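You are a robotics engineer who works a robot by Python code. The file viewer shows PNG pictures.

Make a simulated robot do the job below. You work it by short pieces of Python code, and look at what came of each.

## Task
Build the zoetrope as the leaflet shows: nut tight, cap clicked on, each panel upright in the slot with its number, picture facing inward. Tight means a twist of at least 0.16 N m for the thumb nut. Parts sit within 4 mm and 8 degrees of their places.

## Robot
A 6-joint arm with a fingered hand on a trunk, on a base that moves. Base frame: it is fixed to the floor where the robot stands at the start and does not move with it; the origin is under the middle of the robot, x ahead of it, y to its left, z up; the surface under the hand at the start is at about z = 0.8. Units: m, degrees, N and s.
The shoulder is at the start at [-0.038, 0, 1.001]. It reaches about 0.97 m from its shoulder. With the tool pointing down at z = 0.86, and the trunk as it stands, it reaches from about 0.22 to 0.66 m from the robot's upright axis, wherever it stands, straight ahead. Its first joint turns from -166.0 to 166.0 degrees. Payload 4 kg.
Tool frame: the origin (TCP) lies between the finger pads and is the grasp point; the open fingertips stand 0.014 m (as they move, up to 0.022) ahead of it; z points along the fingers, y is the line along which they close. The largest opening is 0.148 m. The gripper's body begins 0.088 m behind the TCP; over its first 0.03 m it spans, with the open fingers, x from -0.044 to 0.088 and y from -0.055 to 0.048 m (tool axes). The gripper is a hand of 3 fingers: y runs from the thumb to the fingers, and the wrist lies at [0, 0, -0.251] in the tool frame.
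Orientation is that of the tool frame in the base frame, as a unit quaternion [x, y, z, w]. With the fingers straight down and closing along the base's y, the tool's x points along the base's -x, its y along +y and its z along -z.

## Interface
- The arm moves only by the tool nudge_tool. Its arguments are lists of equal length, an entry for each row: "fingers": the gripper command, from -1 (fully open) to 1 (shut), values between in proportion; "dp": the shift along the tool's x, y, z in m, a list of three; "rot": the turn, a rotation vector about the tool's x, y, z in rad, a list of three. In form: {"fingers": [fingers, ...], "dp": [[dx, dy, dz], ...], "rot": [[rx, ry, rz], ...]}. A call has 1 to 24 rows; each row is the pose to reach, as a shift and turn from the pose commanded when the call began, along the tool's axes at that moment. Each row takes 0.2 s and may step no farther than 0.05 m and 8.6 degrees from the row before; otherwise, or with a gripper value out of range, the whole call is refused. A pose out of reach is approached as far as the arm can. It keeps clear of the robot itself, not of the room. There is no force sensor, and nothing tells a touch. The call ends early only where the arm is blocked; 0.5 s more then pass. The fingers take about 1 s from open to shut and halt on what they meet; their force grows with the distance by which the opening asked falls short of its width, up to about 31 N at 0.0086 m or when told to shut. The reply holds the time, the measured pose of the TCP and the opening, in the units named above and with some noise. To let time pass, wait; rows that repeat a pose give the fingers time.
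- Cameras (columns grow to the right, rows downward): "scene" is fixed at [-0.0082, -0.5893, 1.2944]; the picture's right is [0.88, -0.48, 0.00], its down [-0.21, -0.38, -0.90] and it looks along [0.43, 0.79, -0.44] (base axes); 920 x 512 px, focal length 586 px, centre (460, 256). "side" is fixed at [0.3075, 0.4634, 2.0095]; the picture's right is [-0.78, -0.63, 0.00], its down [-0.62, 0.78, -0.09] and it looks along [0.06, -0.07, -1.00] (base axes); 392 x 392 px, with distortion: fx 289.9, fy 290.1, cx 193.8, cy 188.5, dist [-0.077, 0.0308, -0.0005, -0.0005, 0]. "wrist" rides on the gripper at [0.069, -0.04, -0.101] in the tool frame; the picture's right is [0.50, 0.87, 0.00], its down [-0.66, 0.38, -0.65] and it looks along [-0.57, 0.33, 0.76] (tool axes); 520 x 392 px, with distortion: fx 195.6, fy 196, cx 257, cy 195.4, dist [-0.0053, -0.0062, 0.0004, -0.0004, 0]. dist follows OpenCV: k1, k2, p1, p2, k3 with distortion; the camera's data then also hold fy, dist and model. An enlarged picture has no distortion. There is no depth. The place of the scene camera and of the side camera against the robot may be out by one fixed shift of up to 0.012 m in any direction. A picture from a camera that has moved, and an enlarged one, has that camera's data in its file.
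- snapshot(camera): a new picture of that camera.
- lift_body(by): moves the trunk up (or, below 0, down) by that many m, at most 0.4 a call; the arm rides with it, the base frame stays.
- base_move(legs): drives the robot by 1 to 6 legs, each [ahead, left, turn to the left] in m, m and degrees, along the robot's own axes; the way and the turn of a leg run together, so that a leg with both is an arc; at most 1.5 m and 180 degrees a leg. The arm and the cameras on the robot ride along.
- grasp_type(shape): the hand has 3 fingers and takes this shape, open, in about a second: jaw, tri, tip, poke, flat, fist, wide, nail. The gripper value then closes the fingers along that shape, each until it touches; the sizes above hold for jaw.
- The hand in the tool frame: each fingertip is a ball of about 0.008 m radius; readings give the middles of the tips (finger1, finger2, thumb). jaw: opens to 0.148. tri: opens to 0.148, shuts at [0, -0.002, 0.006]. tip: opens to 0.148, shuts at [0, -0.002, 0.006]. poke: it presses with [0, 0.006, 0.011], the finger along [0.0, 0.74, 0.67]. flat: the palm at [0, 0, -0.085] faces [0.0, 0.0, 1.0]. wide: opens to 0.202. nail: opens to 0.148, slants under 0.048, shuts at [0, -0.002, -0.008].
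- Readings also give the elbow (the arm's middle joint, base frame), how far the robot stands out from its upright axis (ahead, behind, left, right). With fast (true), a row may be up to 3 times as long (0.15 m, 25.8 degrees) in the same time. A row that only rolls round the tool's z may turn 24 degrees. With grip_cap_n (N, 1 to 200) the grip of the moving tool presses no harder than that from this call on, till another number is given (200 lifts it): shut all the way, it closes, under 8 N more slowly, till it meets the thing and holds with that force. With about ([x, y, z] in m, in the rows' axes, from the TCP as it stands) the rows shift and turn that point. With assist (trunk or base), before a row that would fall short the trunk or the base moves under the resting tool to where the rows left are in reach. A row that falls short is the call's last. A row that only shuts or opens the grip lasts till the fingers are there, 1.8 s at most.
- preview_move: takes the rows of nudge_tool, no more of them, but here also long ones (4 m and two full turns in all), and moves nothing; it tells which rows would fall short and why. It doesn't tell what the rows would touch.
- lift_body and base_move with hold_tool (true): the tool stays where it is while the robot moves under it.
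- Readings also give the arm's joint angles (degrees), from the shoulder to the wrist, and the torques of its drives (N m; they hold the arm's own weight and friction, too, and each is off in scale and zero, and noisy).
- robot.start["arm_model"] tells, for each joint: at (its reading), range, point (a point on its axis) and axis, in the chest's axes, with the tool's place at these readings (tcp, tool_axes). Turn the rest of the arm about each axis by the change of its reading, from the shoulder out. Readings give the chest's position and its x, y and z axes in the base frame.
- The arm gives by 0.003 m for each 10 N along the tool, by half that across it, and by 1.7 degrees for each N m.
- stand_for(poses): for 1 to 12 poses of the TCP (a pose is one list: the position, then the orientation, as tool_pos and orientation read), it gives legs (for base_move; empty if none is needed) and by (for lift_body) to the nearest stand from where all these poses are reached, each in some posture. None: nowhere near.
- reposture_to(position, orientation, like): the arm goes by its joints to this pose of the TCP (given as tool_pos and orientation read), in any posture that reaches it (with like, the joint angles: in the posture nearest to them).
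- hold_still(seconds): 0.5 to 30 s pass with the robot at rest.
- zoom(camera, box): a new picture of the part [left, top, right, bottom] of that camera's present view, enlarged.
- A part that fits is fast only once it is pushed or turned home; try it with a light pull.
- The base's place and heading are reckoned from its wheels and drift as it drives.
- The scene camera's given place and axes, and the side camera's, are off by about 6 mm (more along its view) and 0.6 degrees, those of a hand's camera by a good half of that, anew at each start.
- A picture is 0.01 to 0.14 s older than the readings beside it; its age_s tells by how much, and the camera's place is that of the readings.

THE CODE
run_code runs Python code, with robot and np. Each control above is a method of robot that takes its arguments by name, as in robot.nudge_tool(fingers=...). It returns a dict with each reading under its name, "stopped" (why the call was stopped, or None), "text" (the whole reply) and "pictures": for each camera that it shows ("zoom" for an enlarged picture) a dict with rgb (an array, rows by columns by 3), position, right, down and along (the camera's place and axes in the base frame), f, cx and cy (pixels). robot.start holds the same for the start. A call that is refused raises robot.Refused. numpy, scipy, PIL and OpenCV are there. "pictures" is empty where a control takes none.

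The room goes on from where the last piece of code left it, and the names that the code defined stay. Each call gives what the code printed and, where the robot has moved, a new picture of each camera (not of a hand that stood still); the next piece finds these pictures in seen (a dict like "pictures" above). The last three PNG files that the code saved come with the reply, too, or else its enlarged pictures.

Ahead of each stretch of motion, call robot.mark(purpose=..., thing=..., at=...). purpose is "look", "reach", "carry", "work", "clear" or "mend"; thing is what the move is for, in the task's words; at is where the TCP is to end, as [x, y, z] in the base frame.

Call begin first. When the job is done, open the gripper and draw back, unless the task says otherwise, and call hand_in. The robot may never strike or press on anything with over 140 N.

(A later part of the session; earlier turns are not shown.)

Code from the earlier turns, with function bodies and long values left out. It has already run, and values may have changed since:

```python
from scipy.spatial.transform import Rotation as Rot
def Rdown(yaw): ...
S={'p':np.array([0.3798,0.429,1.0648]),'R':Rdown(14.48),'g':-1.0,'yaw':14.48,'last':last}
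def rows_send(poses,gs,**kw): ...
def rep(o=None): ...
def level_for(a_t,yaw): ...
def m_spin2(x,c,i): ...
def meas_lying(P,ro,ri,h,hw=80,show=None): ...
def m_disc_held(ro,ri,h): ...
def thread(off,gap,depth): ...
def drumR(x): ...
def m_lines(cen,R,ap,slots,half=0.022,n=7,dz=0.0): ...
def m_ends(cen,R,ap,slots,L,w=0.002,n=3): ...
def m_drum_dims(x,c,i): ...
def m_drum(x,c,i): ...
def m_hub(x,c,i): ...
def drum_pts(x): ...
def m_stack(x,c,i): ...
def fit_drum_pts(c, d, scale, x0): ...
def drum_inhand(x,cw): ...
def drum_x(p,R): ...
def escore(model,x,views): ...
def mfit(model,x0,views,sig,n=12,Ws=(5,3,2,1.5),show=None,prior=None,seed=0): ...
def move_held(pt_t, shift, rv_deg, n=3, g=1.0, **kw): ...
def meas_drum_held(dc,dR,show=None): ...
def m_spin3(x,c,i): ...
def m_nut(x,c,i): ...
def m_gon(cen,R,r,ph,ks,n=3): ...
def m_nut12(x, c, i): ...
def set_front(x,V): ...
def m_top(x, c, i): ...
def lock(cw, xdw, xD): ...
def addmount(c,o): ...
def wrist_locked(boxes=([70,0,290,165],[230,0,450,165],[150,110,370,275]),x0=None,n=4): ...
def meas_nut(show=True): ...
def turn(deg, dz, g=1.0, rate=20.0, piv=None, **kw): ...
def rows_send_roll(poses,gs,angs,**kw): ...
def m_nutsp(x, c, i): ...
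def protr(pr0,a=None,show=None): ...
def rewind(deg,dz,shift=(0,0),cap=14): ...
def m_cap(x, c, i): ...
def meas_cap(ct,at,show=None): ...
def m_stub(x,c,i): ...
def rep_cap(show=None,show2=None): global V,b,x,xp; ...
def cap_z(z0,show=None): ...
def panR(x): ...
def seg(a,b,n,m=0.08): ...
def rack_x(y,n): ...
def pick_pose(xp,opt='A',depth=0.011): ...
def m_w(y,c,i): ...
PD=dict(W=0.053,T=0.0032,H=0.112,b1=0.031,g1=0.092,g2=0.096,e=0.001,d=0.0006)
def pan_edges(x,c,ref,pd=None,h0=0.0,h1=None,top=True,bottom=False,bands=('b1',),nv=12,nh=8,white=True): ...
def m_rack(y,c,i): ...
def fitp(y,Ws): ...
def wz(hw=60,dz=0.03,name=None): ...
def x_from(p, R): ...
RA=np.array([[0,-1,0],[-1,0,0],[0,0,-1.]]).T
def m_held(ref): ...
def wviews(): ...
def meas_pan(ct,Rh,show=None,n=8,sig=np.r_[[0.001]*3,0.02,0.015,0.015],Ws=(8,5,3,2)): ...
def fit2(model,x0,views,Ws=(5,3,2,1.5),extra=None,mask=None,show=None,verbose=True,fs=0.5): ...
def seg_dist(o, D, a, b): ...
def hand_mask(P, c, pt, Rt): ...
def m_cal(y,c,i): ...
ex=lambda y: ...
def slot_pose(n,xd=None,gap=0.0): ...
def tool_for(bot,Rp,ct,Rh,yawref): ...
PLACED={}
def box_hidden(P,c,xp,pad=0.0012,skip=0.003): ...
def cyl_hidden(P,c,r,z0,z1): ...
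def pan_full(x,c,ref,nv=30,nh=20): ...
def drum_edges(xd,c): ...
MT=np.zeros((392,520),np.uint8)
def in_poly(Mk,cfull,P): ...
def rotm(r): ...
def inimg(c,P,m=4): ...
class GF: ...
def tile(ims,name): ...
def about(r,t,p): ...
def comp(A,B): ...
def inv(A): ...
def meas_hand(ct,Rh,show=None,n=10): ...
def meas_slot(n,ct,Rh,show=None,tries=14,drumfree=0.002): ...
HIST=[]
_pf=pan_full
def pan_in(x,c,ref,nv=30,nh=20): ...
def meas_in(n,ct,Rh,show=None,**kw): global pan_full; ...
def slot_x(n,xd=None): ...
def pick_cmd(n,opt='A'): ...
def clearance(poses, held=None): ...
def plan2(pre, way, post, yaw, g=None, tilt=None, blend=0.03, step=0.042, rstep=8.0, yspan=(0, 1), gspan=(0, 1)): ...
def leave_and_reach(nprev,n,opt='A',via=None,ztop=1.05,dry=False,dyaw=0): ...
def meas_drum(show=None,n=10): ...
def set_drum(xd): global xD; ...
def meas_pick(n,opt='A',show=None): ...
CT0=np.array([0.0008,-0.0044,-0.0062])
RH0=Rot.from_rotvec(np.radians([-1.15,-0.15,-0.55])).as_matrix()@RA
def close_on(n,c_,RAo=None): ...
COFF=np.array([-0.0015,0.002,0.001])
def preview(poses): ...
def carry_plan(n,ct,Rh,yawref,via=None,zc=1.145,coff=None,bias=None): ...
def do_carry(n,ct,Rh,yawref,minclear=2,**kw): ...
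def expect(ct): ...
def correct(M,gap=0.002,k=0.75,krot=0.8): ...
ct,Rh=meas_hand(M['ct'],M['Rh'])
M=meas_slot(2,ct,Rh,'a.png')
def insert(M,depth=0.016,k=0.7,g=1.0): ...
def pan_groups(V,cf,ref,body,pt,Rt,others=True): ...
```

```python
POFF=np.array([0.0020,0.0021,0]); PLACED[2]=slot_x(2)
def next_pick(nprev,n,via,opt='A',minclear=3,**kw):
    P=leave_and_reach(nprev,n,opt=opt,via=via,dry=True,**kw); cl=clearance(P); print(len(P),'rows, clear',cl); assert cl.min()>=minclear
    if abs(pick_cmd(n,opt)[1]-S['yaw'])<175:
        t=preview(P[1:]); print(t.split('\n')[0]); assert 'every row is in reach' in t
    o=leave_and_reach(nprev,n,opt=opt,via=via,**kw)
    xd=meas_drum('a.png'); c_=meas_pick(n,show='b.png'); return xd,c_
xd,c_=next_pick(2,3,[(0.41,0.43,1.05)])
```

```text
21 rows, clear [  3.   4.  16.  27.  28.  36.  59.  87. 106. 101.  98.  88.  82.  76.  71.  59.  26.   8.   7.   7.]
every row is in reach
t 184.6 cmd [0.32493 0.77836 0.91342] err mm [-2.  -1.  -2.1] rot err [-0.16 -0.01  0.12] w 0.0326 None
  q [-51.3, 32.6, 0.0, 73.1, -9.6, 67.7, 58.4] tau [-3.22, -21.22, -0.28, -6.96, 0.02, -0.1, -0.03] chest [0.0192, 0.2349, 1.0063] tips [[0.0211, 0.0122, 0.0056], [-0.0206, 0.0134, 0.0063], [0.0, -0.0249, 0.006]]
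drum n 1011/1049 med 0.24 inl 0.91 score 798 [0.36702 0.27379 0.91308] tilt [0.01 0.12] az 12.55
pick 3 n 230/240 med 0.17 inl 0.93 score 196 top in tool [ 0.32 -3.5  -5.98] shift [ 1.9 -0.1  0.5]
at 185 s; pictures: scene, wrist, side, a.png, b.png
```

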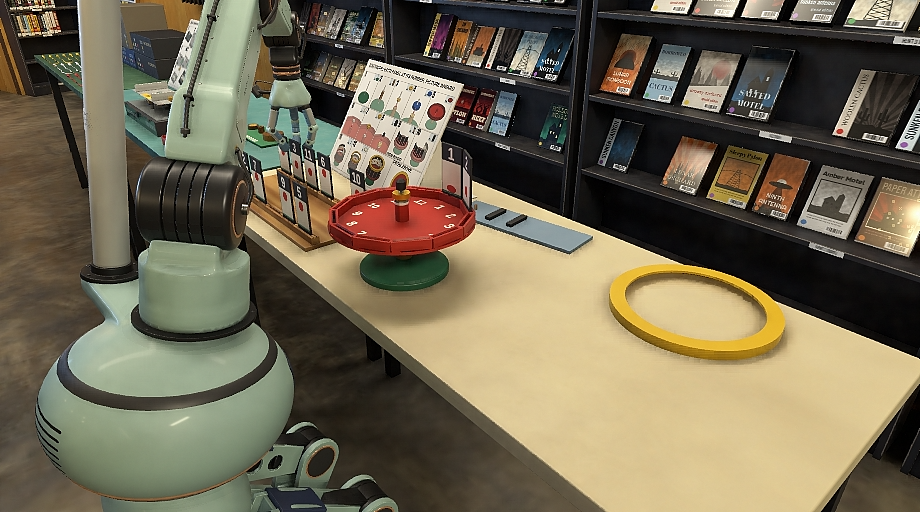

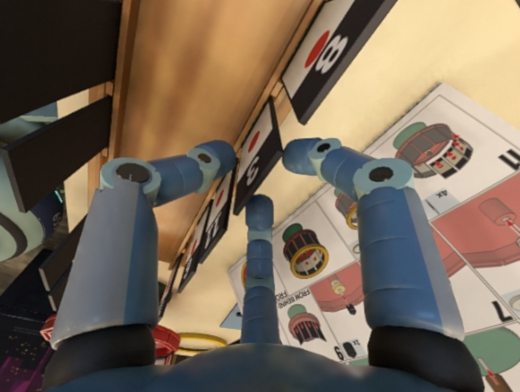

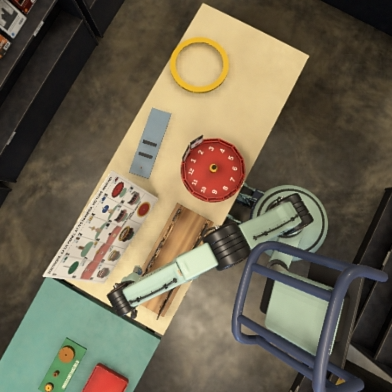

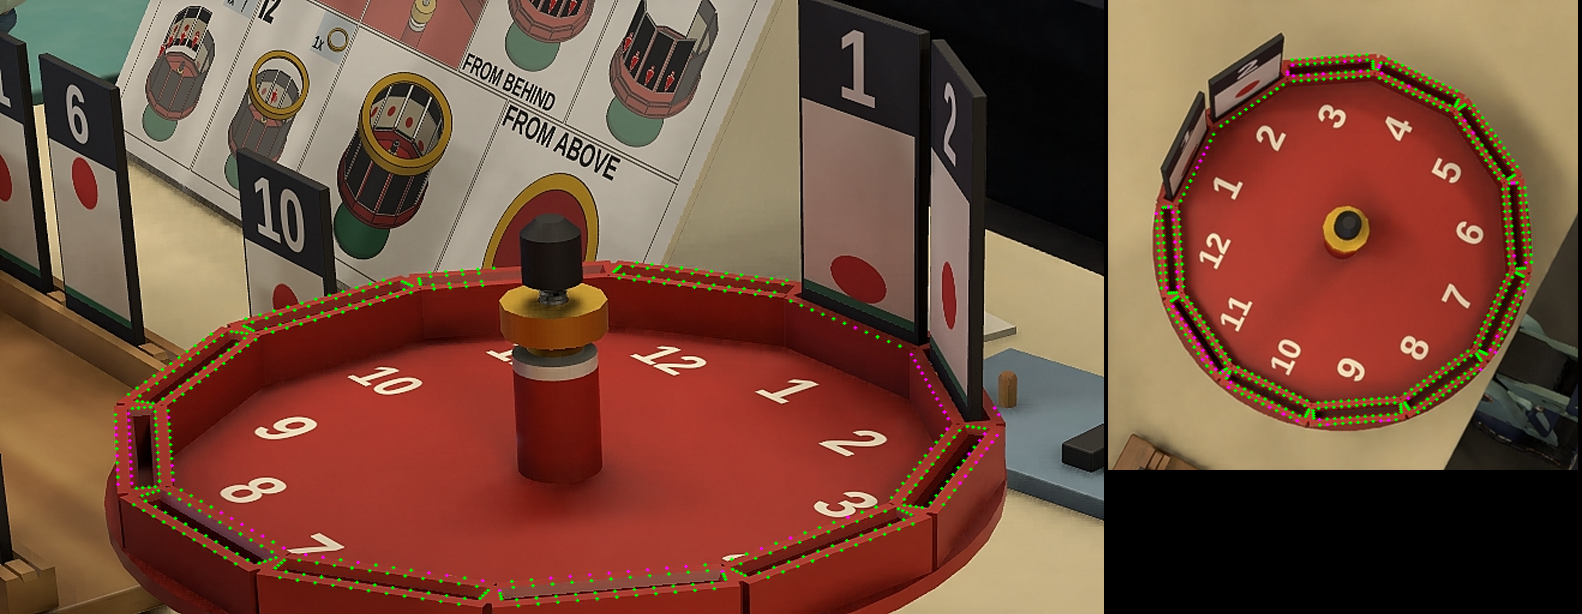

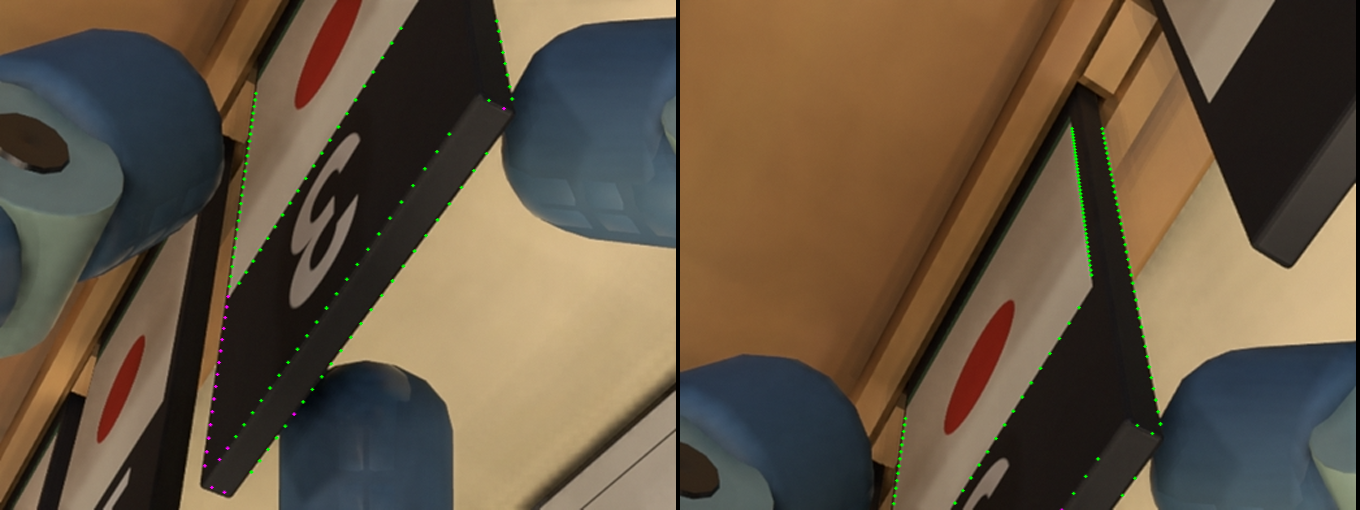

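```python
set_drum(xd); RH0=Rot.from_rotvec(np.radians([-1.7,0.1,-0.7])).as_matrix()@RA; COFF=np.array([-0.0012,0.0023,0.0013])
def meas_rack_hand(show=None):
    global pan_full
    pan_full=pan_in
    try: return meas_hand(CT0,RA,show)
    finally: pan_full=_pf
def hover_measure(n,ct,Rh,show='a.png'):
    ct,Rh=meas_hand(ct,Rh,n=16); M=meas_slot(n,ct,Rh,show)
    dr=np.degrees(Rot.from_matrix(M['Rh']@Rh.T).magnitude())
    if dr>0.6: print('refit'); M=meas_slot(n,M['ct'],M['Rh'],show)
    return M
o=close_on(3,c_); ct,Rh=meas_rack_hand()
(poses,gs),yaw,p=carry_plan(3,expect(ct),RH0,-138); t=preview(poses); print(t.split('\n')[0]); assert 'every row' in t
o=do_carry(3,expect(ct),RH0,-138); M=hover_measure(3,expect(ct),RH0); HIST.append((3,M))
```

```text
t 186.1 cmd [0.32493 0.77836 0.91342] err mm [-1.9 -0.9 -1.9] rot err [-0.16 -0.01  0.12] w 0.0031 None
  q [-51.3, 32.6, 0.0, 73.1, -9.6, 67.7, 58.4] tau [-3.12, -21.07, -0.13, -7.06, -0.01, -0.06, -0.01] chest [0.0192, 0.2349, 1.0063] tips [[0.0073, 0.0051, 0.0055], [-0.0055, 0.0058, 0.005], [0.0005, -0.0106, 0.0058]]
n 202/210 med 0.16 inl 0.97 score 179 in hand [ 0.67 -4.58 -6.83] [-0.51  0.02  0.16] bottom [  0.71  -3.61 102.97]
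every row is in reach
26 rows, yaw -138.2 clear [ 13.  13.  13.  13.  13.  24.  52.  72.  90. 107. 118. 122. 122. 122. 119.  95.  70.  51.  51.  41.  20.  10.   7.   5.   5.   3.]
t 192.3 cmd [0.44643 0.18741 1.02103] err mm [-0.8  0.4  0.3] rot err [ 0.01 -0.01 -0.01] w 0.0024 None
  q [26.8, -4.7, 0.0, 107.1, 6.4, 69.2, 33.8] tau [0.77, -11.52, -0.11, -7.57, 0.0, -0.02, -0.03] chest [0.0192, 0.2349, 1.0063] tips [[0.0059, 0.0044, 0.0047], [-0.0055, 0.0044, 0.0048], [0.0005, -0.0101, 0.0064]]
n 224/247 med 0.15 inl 0.95 score 200 in hand [ 0.53 -4.47 -7.63] [-1.65  0.12  0.95] bottom [  0.73  -1.31 102.12]
n 711/772 med 0.19 inl 0.92 score 594 | slot 3 bottom off (inward,along,up) mm [1.75 0.68 4.32] turn in slot axes [ 0.08 -0.13 -1.71]
  cam shift [-1.4 -1.1  1.3] [ 0.07 -0.07  0.02] drum turn 0.05 in hand [ 0.47 -4.43 -7.5 ] [-1.64  0.14  0.96] cmd-tool mm [0.18 1.15 1.65]
at 192 s; pictures: scene, wrist, side, a.png
```

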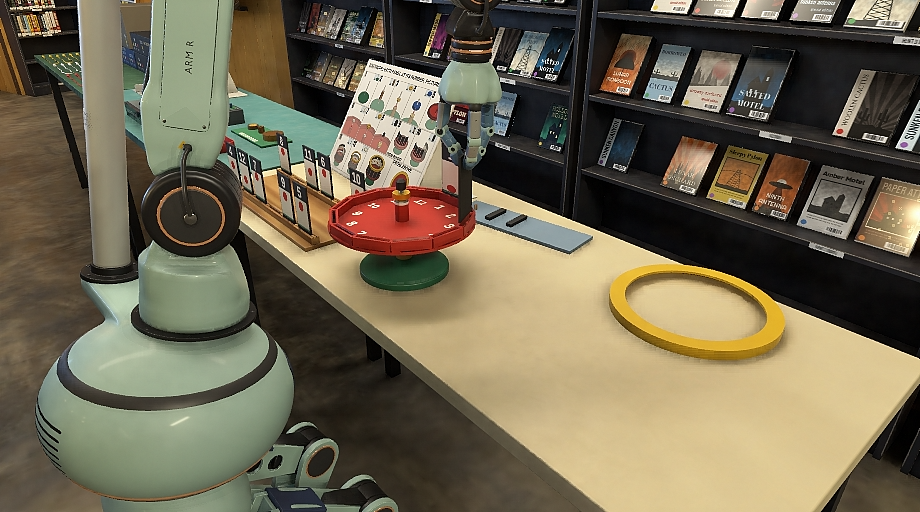

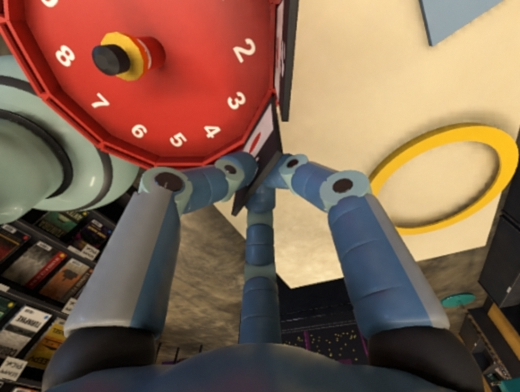

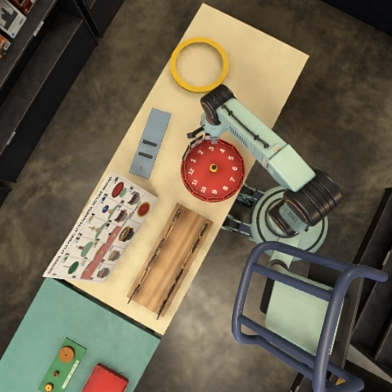

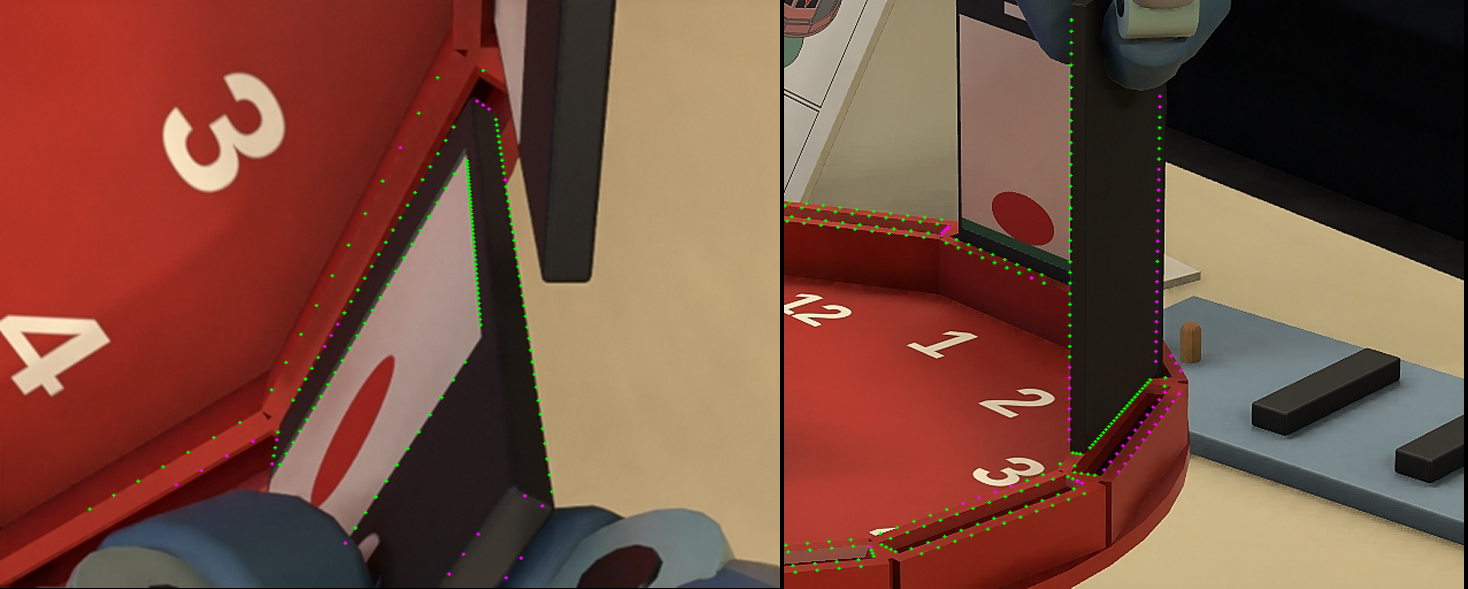

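```python
def correct(M,gap=0.002,k=0.75,krot=0.85):
    bt=M['ct']-M['Rh'][:,2]*PD['H']; rs=M['R0'].T@M['rv']; rs=rs*(np.abs(rs)>np.r_[0.6,0.8,0.5]); rv=-(M['R0']@rs)*krot
    sh=np.r_[-M['dw'][:2]*k,-(M['d'][2]-gap)]
    return move_held(bt,sh,rv,n=1)
def good(M): 
    rs=M['R0'].T@M['rv']; return abs(M['d'][0])+abs(np.radians(rs[2]))*0.0266<0.0017 and abs(M['d'][1])<0.0016 and abs(rs[1])<1.2 and abs(rs[0])<1.2
o=correct(M); M=hover_measure(3,M['ct'],M['Rh']); print(good(M))
if good(M): o=insert(M,0.0163); M2=meas_in(3,M['ct'],M['Rh'],'b.png')
```

```text
t 193.0 cmd [0.44777 0.18685 1.01872] err mm [-2.4 -1.8  0.5] rot err [ 0.03 -0.03  0.13] w 0.0029 None
  q [27.0, -4.3, 0.0, 107.0, 6.5, 68.9, 32.1] tau [0.21, -11.7, -0.12, -7.14, -0.01, 0.02, 0.06] chest [0.0191, 0.2349, 1.0063] tips [[0.0059, 0.0044, 0.0047], [-0.0055, 0.0044, 0.0048], [0.0005, -0.0101, 0.0064]]
n 232/247 med 0.14 inl 0.96 score 208 in hand [ 0.5  -4.38 -7.55] [-1.55  0.17  0.9 ] bottom [  0.82  -1.4  102.21]
n 741/787 med 0.18 inl 0.91 score 620 | slot 3 bottom off (inward,along,up) mm [-0.82  0.85  2.22] turn in slot axes [-0.01 -0.2  -0.16]
  cam shift [-0.6 -0.5  0.4] [ 0.07 -0.2   0.07] drum turn 0.05 in hand [ 0.45 -4.33 -7.41] [-1.55  0.19  0.92] cmd-tool mm [-0.1   2.67  1.33]
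True
t 194.3 cmd [0.44782 0.18768 1.00019] err mm [-0.6 -0.4  0.1] rot err [-0.02  0.08  0.13] w 0.0026 None
  q [26.6, -3.5, 0.0, 109.2, 6.5, 65.9, 32.2] tau [0.51, -12.06, -0.03, -7.4, 0.04, 0.05, 0.05] chest [0.0192, 0.2349, 1.0063] tips [[0.0059, 0.0044, 0.0047], [-0.0055, 0.0044, 0.0048], [0.0005, -0.0101, 0.0064]]
n 198/212 med 0.17 inl 0.97 score 177 in hand [ 0.51 -4.39 -7.57] [-1.57  0.24  0.92] bottom [  0.95  -1.38 102.18]
n 552/652 med 0.27 inl 0.85 score 413 | slot 3 bottom off (inward,along,up) mm [  0.28  -0.11 -16.38] turn in slot axes [-0.15  0.06  0.05]
  cam shift [-0.3 -0.3  0.8] [ 0.21  0.07 -0.13] drum turn 0.13 in hand [ 0.6  -4.45 -7.72] [-1.6   0.23  0.83] cmd-tool mm [0.45 1.92 1.71]
at 194 s; pictures: scene, wrist, side, a.png, b.png
```

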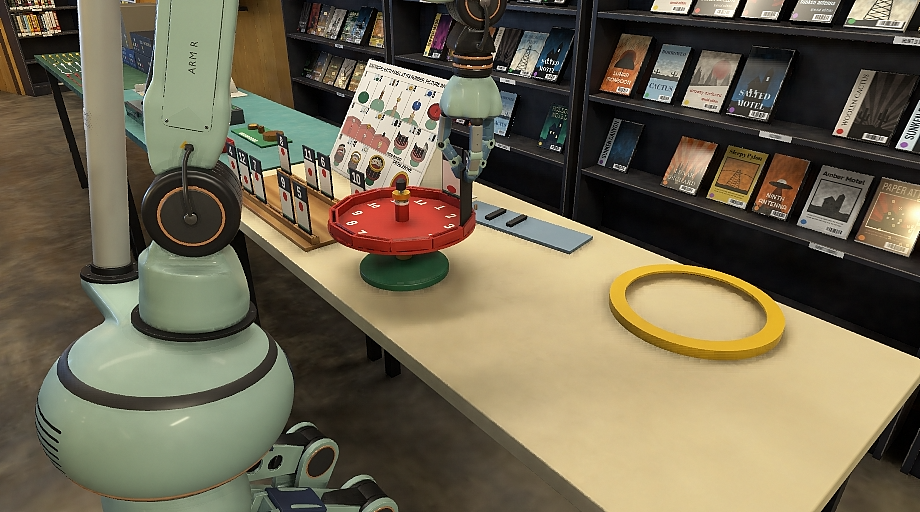

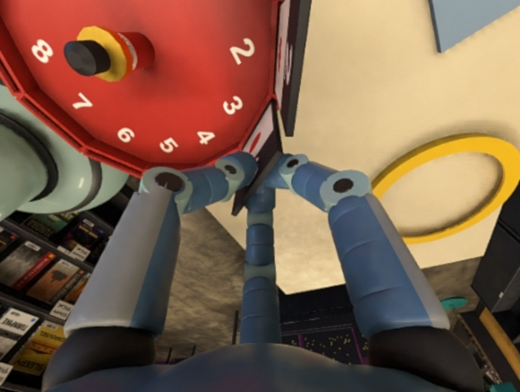

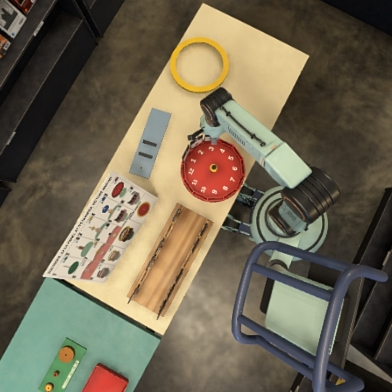

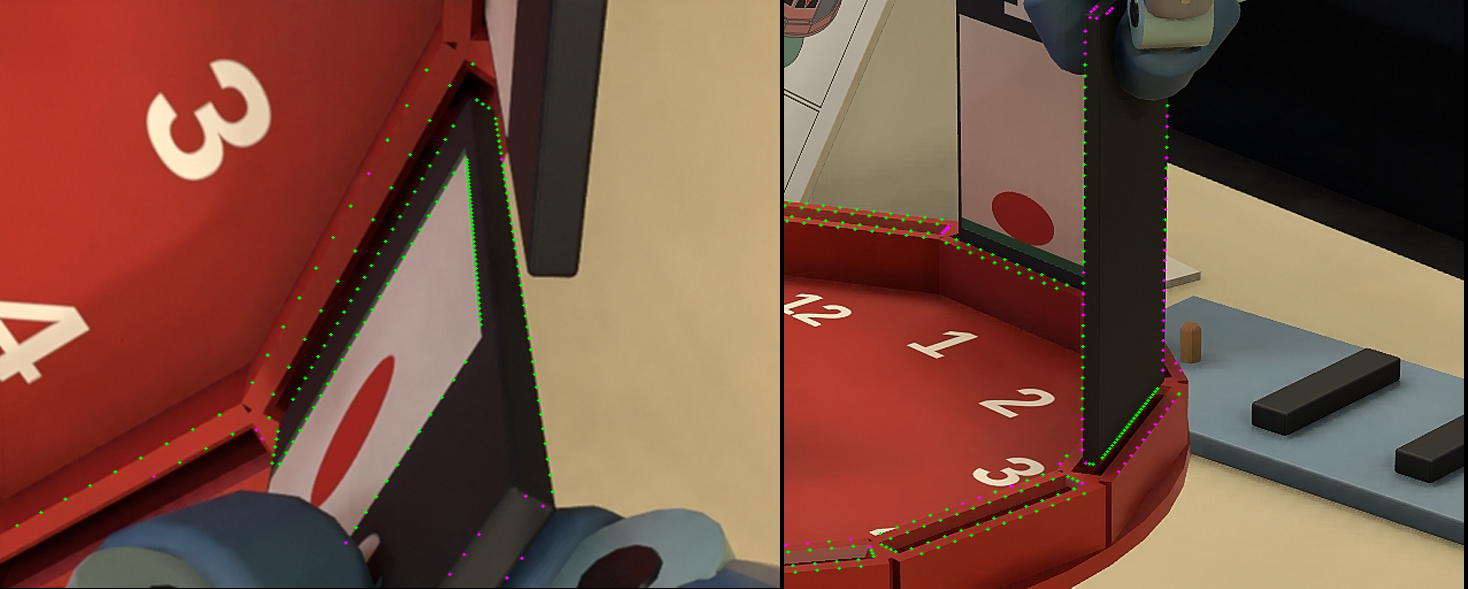

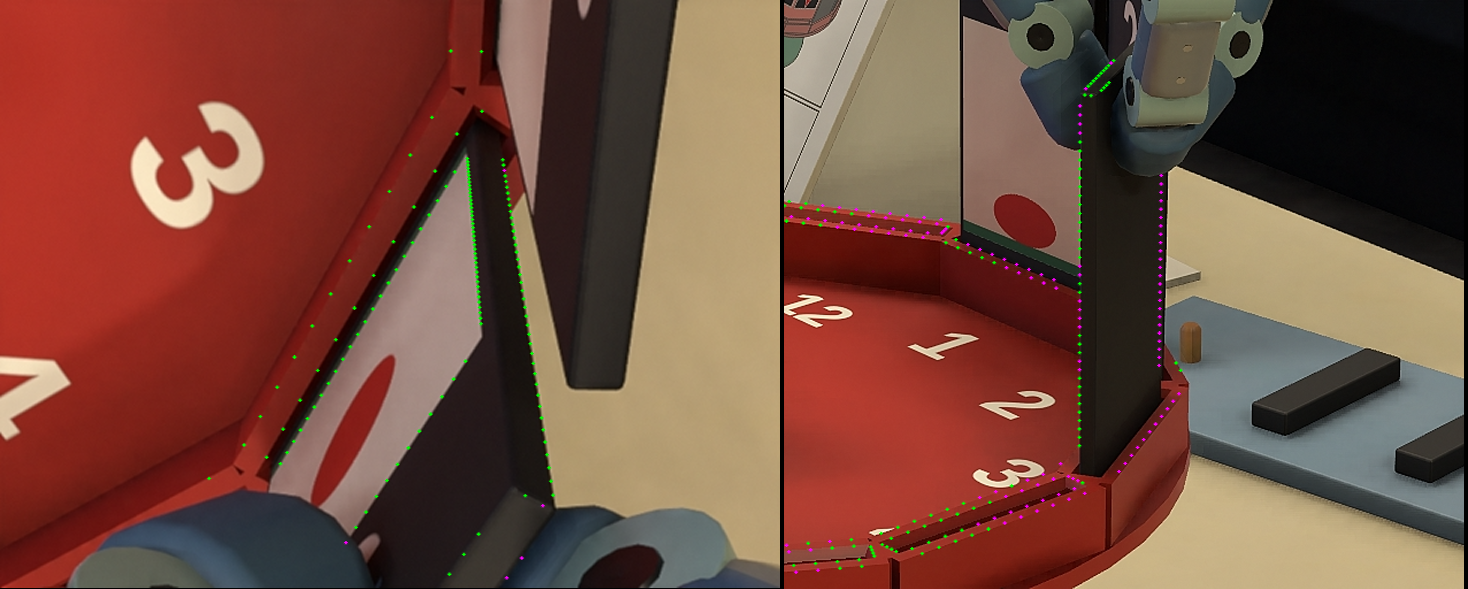

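```python
PLACED[3]=slot_x(3); POFF=np.array([0.0023,0.0021,0])
xd,c_=next_pick(3,4,[(0.345,0.44,1.05)],minclear=2)
```

```text
24 rows, clear [  3.   4.  15.  31.  47.  52.  67.  83. 110. 112. 109. 108. 101.  98.  86.  79.  74.  68.  59.  26.   8.   7.   7.]
every row is in reach
t 200.7 cmd [0.18938 0.8245  0.91342] err mm [-0.8 -2.2  0.5] rot err [0.   0.   0.12] w 0.0342 None
  q [-65.2, 33.9, 0.0, 74.8, -11.1, 67.0, 73.1] tau [-4.11, -21.21, -0.15, -6.94, 0.0, -0.1, 0.01] chest [0.0192, 0.2349, 1.0063] tips [[0.0205, 0.013, 0.0063], [-0.0205, 0.0129, 0.0052], [0.0002, -0.024, 0.0061]]
drum n 920/958 med 0.21 inl 0.93 score 756 [0.36737 0.27379 0.9133 ] tilt [0.3  1.05] az 12.23
pick 4 n 229/243 med 0.13 inl 0.96 score 203 top in tool [ 2.17 -5.01 -5.81] shift [ 1.3 -0.6  1.1]
at 201 s; pictures: scene, wrist, side, a.png, b.png
```

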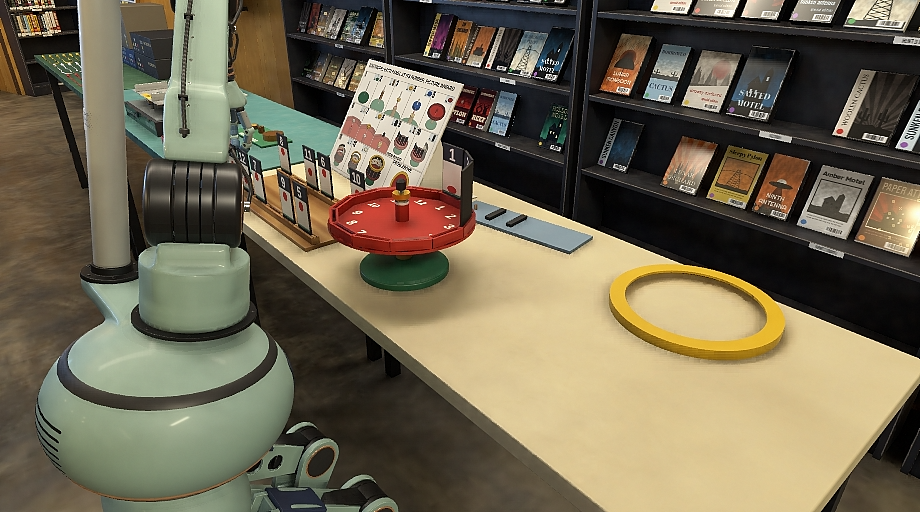

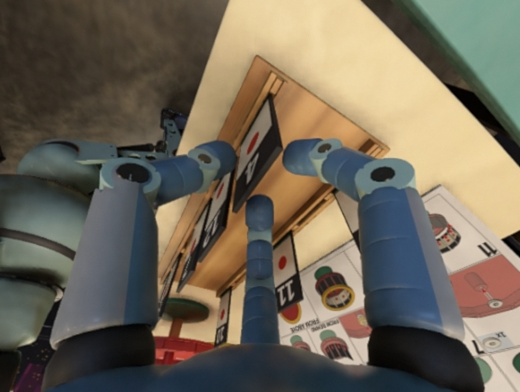

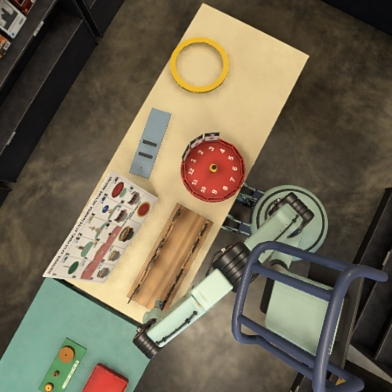

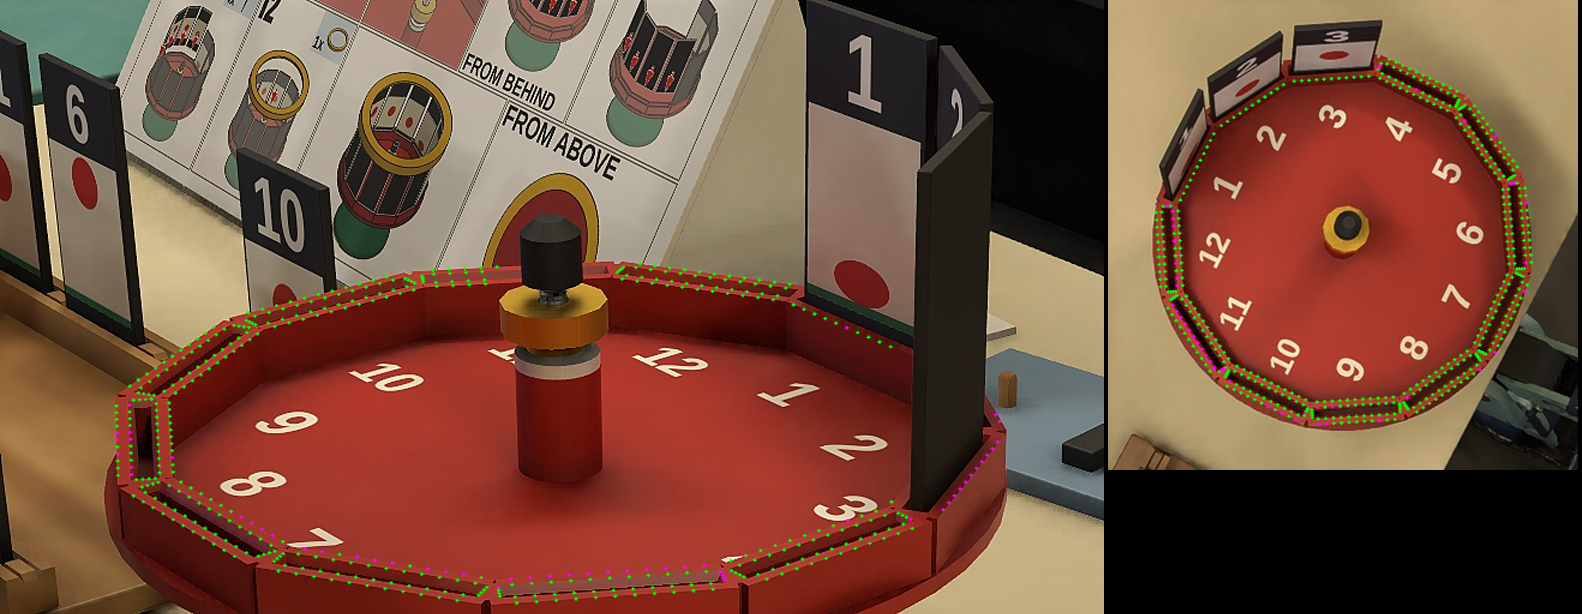

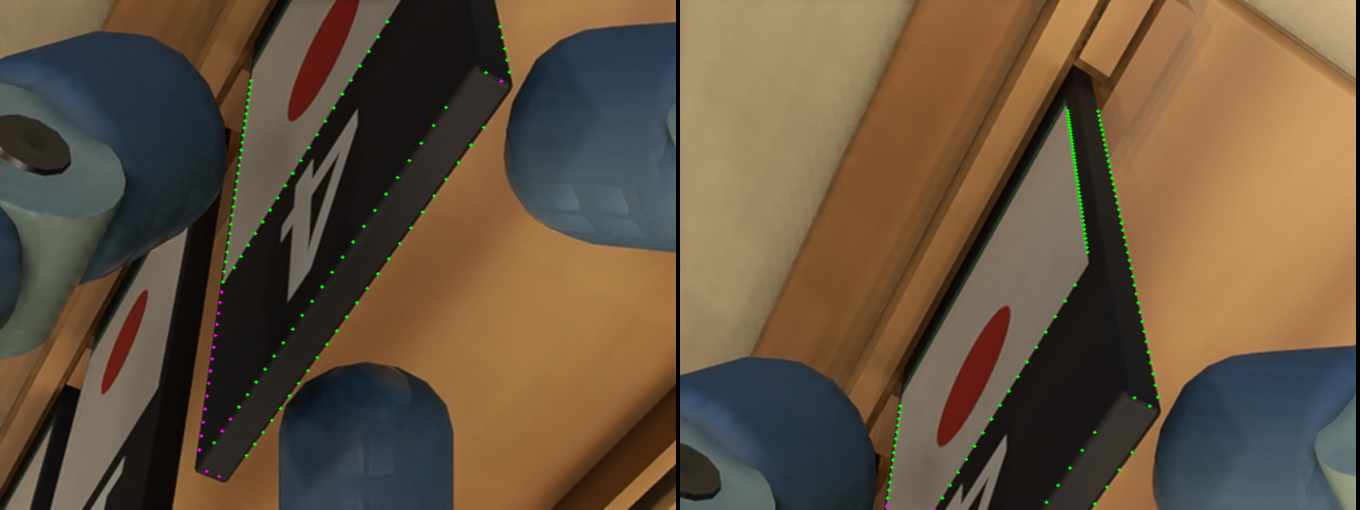

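```python
set_drum(xd); C0=np.array([0.0,0.0006,0.0015])
def coff_for(yaw): return Rdown(yaw)@np.array([0.001,-0.001,0])+C0
def carry_plan(n,ct,Rh,yawref,via=None,zc=1.145,bias=None,lifted=False):
    p0=S['p'].copy(); up=np.array([0,0,1.]); b0,Rp=slot_pose(n,gap=0.0045); p,yaw,tilt,_=tool_for(b0,Rp,ct,Rh,yawref); p=p+coff_for(yaw)
    if bias is None: bias=Rp[:,1]*0.005 if n<12 else -Rp[:,0]*0.005      # away from the neighbour already in
    d=p[:2]-p0[:2]; L=np.linalg.norm(d); u=d/L; bias=np.r_[bias[:2],0]; ax=Rp[:,2]/Rp[2,2]
    way=(via if via is not None else ([] if lifted else [np.r_[p0[:2],1.065]])+[np.r_[p0[:2]+u*min(0.2,L*0.4),zc]])+[p+ax*(zc-p[2])+bias]
    post=[p+ax*(z-p[2])+bias*k for z,k in ((1.128,1),(1.105,1),(1.072,0.5),(1.043,0.1),(p[2]+0.007,0),(p[2],0))]
    pre=[p0+up*z for z in (0.005,0.018,0.045,0.085,0.12)] if not lifted else [p0+np.r_[u*0.012,0.012]]
    return plan2(pre,way,post,yaw,tilt=tilt,blend=[0.03 if not lifted else 0.06]+[0.05]*(len(way)-2)+[0.03]),yaw,p
def lift(n,dest):
    robot.mark(purpose='carry',thing='panel %d'%n,at=[float(v) for v in dest]); p0=S['p'].copy()
    o=rows_send([(p0+[0,0,z],S['R']) for z in (0.005,0.018,0.05,0.09,0.122)],[1.0]*5); rep(o); return o
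def correct(M,gap=0.002,k=0.6,krot=0.85):
    bt=M['ct']-M['Rh'][:,2]*PD['H']; rs=M['R0'].T@M['rv']; rs=rs*(np.abs(rs)>np.r_[0.6,0.8,0.5]); rv=-(M['R0']@rs)*krot
    sh=M['R0']@np.r_[-M['d'][:2]*k,-(M['d'][2]-gap)]
    return move_held(bt,sh,rv,n=1)
def insert(M,depth=0.016,k=0.55,g=1.0):
    dd=M['R0']@(M['d']*np.r_[np.abs(M['d'][:2])>0.0006,0]); p1=S['p']-dd*k; gap=M['d'][2]; up=M['R0'][:,2]
    zs=([-(gap-0.0015)] if gap>0.003 else [])+[-(gap+0.002),-(gap+0.007),-(gap+0.013),-(gap+depth)]
    o=rows_send([(p1+up*z,S['R']) for z in zs],[g]*len(zs)); rep(o); return o
o=close_on(4,c_); ct,Rh=meas_rack_hand()
(poses,gs),yaw,p=carry_plan(4,expect(ct),RH0,-168); print(len(poses)); t=preview(poses); print(t.split('\n')[0]); assert 'every row' in t
lift(4,p-[0,0,0.0205]); ct,Rh=meas_hand(expect(ct),RH0,n=16)
o=do_carry(4,ct,Rh,-168,lifted=True); M=hover_measure(4,ct,Rh); HIST.append((4,M)); print(good(M))
```

```text
t 202.4 cmd [0.18938 0.8245  0.91342] err mm [-0.8 -2.2  0.9] rot err [0.   0.   0.12] w 0.0033 None
  q [-65.2, 33.8, 0.0, 74.8, -11.1, 67.0, 73.1] tau [-3.66, -20.57, -0.21, -6.94, -0.01, -0.14, 0.0] chest [0.0192, 0.2349, 1.0063] tips [[0.0074, 0.0048, 0.0058], [-0.0073, 0.0046, 0.0061], [-0.0007, -0.0119, 0.0052]]
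n 191/210 med 0.18 inl 0.94 score 168 in hand [ 1.83 -5.71 -5.69] [-0.16  0.03 -0.35] bottom [  1.88  -5.4  104.11]
28
would fall short: row 8, 9, 10, 11, 12, 13, 14, 15, 16, 17, 18, 19, 20, 21, 22, 23, 24 (row 8: the arm would meet the robot's body; short by 0.042 m and 5.0 degrees; another posture of the arm reaches the last pose; with assist the robot looks for a place from which the rows are in reach)
Traceback (most recent call last):
  File "code111", line 23, in <module>
    (poses,gs),yaw,p=carry_plan(4,expect(ct),RH0,-168); print(len(poses)); t=preview(poses); print(t.split('\n')[0]); assert 'every row' in t
                                                                                                                             ^^^^^^^^^^^^^^^^
AssertionError
at 202 s; pictures: scene, wrist, side, 699_zoom.png, 700_zoom.png
```

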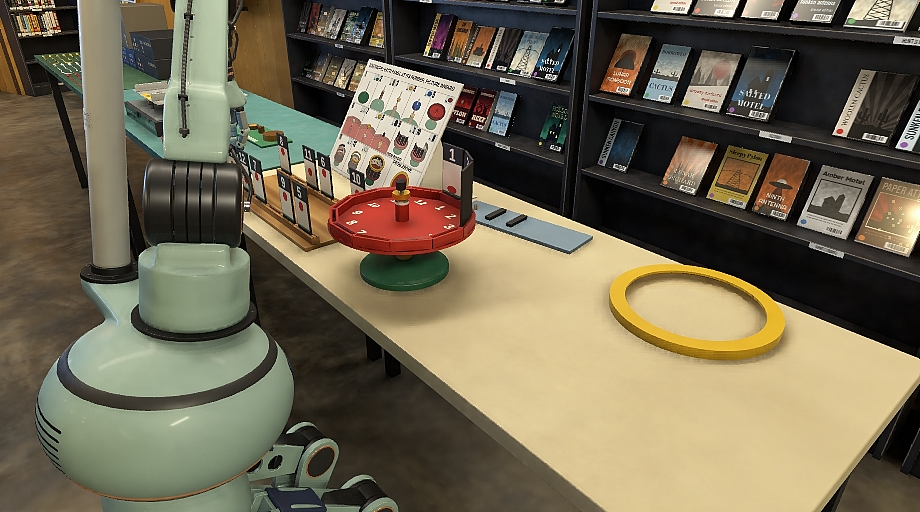

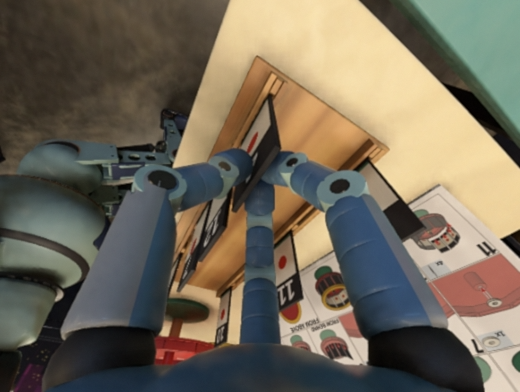

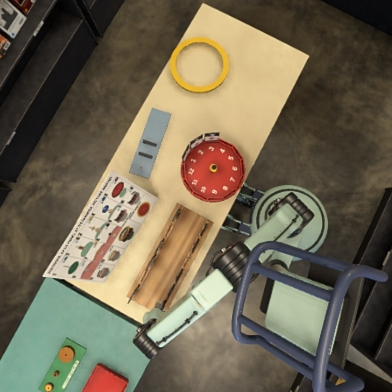

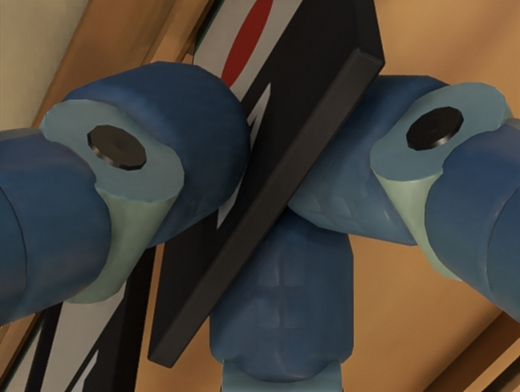

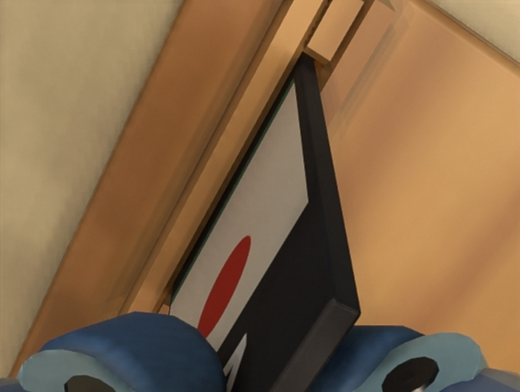

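```python
p0=S['p'].copy()
for via in ([np.r_[p0[:2],1.045],(0.30,0.60,1.06),(0.36,0.38,1.145)],[np.r_[p0[:2],1.045],(0.31,0.66,1.05),(0.37,0.38,1.145)],[np.r_[p0[:2],1.045],(0.27,0.60,1.05),(0.35,0.36,1.145)]):
    (poses,gs),yaw,p=carry_plan(4,expect(ct),RH0,-168,via=via); t=preview(poses); print(len(poses),t.split('\n')[0][:200]); print(clearance([(S['p'],S['R'])]+poses,held=True))
```

```text
28 every row is in reach
[ 16.  16.  16.  16.  16.  17.  27.  34.  41.  51.  57.  58.  63.  78.  83.  96. 109.  86.  71.  69.  69.  48.  21.  11.   8.   6.   6.   4.]
28 every row is in reach
[ 16.  16.  16.  16.  16.  17.  30.  42.  48.  40.  40.  46.  58.  76.  82.  95. 110.  86.  71.  69.  69.  47.  21.  11.   8.   6.   6.   4.]
28 would fall short: row 7, 8, 9, 10, 11, 12, 13, 14, 15, 16, 17, 18, 19, 20, 21, 22, 23, 24 (row 7: the arm would meet the robot's body; short by 0.008 m and 1.0 degrees; another posture of the arm reac
[ 16.  16.  16.  16.  16.  16.  24.  26.  28.  35.  39.  43.  54.  68.  82.  96. 107.  87.  72.  69.  69.  48.  21.  11.   8.   6.   6.   4.]
at 202 s; pictures: scene, wrist, side
```

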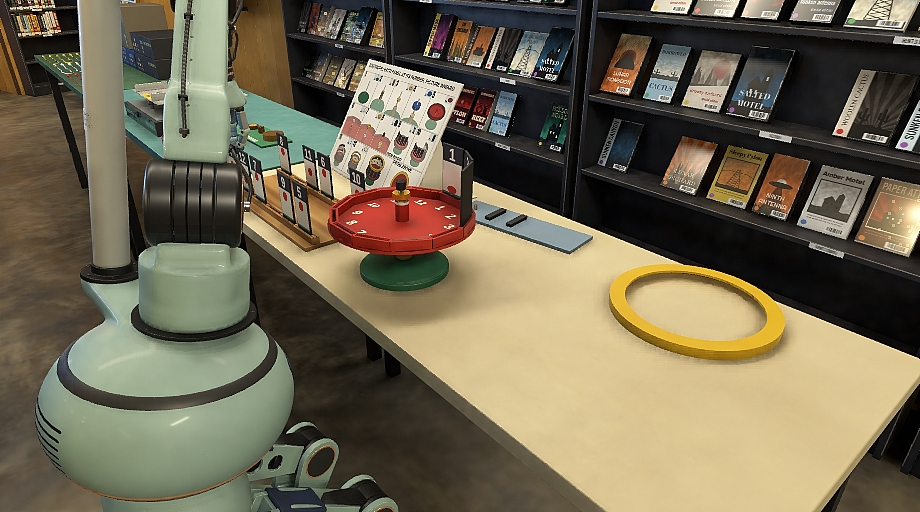

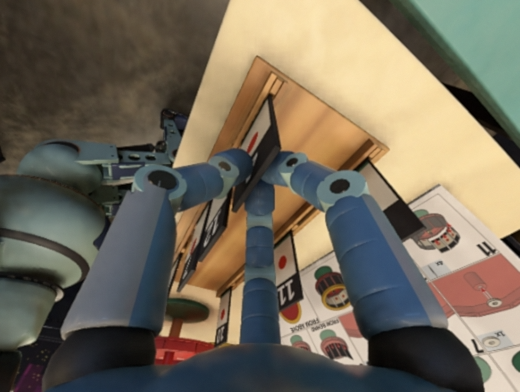

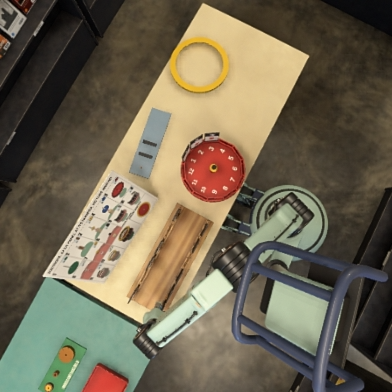

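```python
lift(4,p-[0,0,0.0205]); ct,Rh=meas_hand(expect(ct),RH0,n=16)
via=[(0.305,0.66,1.055),(0.37,0.38,1.145)]
(poses,gs),yaw,p=carry_plan(4,ct,Rh,-168,via=via,lifted=True); t=preview(poses); print(len(poses),t.split('\n')[0][:200]); assert 'every row' in t
o=do_carry(4,ct,Rh,-168,lifted=True,via=via); M=hover_measure(4,ct,Rh); HIST.append((4,M)); print(good(M))
```

```text
t 203.9 cmd [0.18938 0.8245  1.03542] err mm [-2.6 -4.1  1. ] rot err [0.16 0.01 0.12] w 0.0039 None
  q [-67.5, 30.5, 0.0, 60.5, -10.4, 84.6, 71.9] tau [-3.38, -19.98, -0.05, -7.68, 0.0, 0.06, 0.01] chest [0.0192, 0.2349, 1.0063] tips [[0.0061, 0.0037, 0.005], [-0.0059, 0.0039, 0.0051], [0.0003, -0.0098, 0.0056]]
n 232/250 med 0.22 inl 0.94 score 198 in hand [ 1.89 -4.67 -6.92] [-0.98  0.4  -0.66] bottom [  2.67  -2.79 102.86]
24 every row is in reach
24 rows, yaw -168.4 clear [ 21.  26.  34.  46.  52.  47.  49.  55.  67.  80.  87.  99. 105.  83.  70.  69.  69.  46.  21.  11.   9.   7.   6.   3.]
t 209.2 cmd [0.39351 0.15759 1.02106] err mm [-1.9 -1.6  0.2] rot err [-0.06 -0.04  0.38] w 0.004 None
  q [34.2, -10.6, 0.0, 114.6, 7.3, 68.7, 56.0] tau [0.98, -9.13, -0.05, -6.89, 0.01, -0.05, -0.04] chest [0.0192, 0.2349, 1.0063] tips [[0.0053, 0.0035, 0.0045], [-0.0048, 0.0032, 0.005], [0.0003, -0.0098, 0.0056]]
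n 222/249 med 0.22 inl 0.95 score 188 in hand [ 2.11 -4.72 -7.09] [-2.04  0.9  -1.  ] bottom [  3.86  -0.82 102.62]
n 735/799 med 0.22 inl 0.93 score 620 | slot 4 bottom off (inward,along,up) mm [-3.07 -0.88  5.16] turn in slot axes [-0.44  1.16  0.59]
  cam shift [ 0.1 -0.1  0.7] [ 0.01 -0.04  0.13] drum turn 0.02 in hand [ 2.07 -4.67 -6.93] [-2.03  0.9  -1.01] cmd-tool mm [0.67 2.67 0.87]
False
at 209 s; pictures: scene, wrist, side, a.png
```

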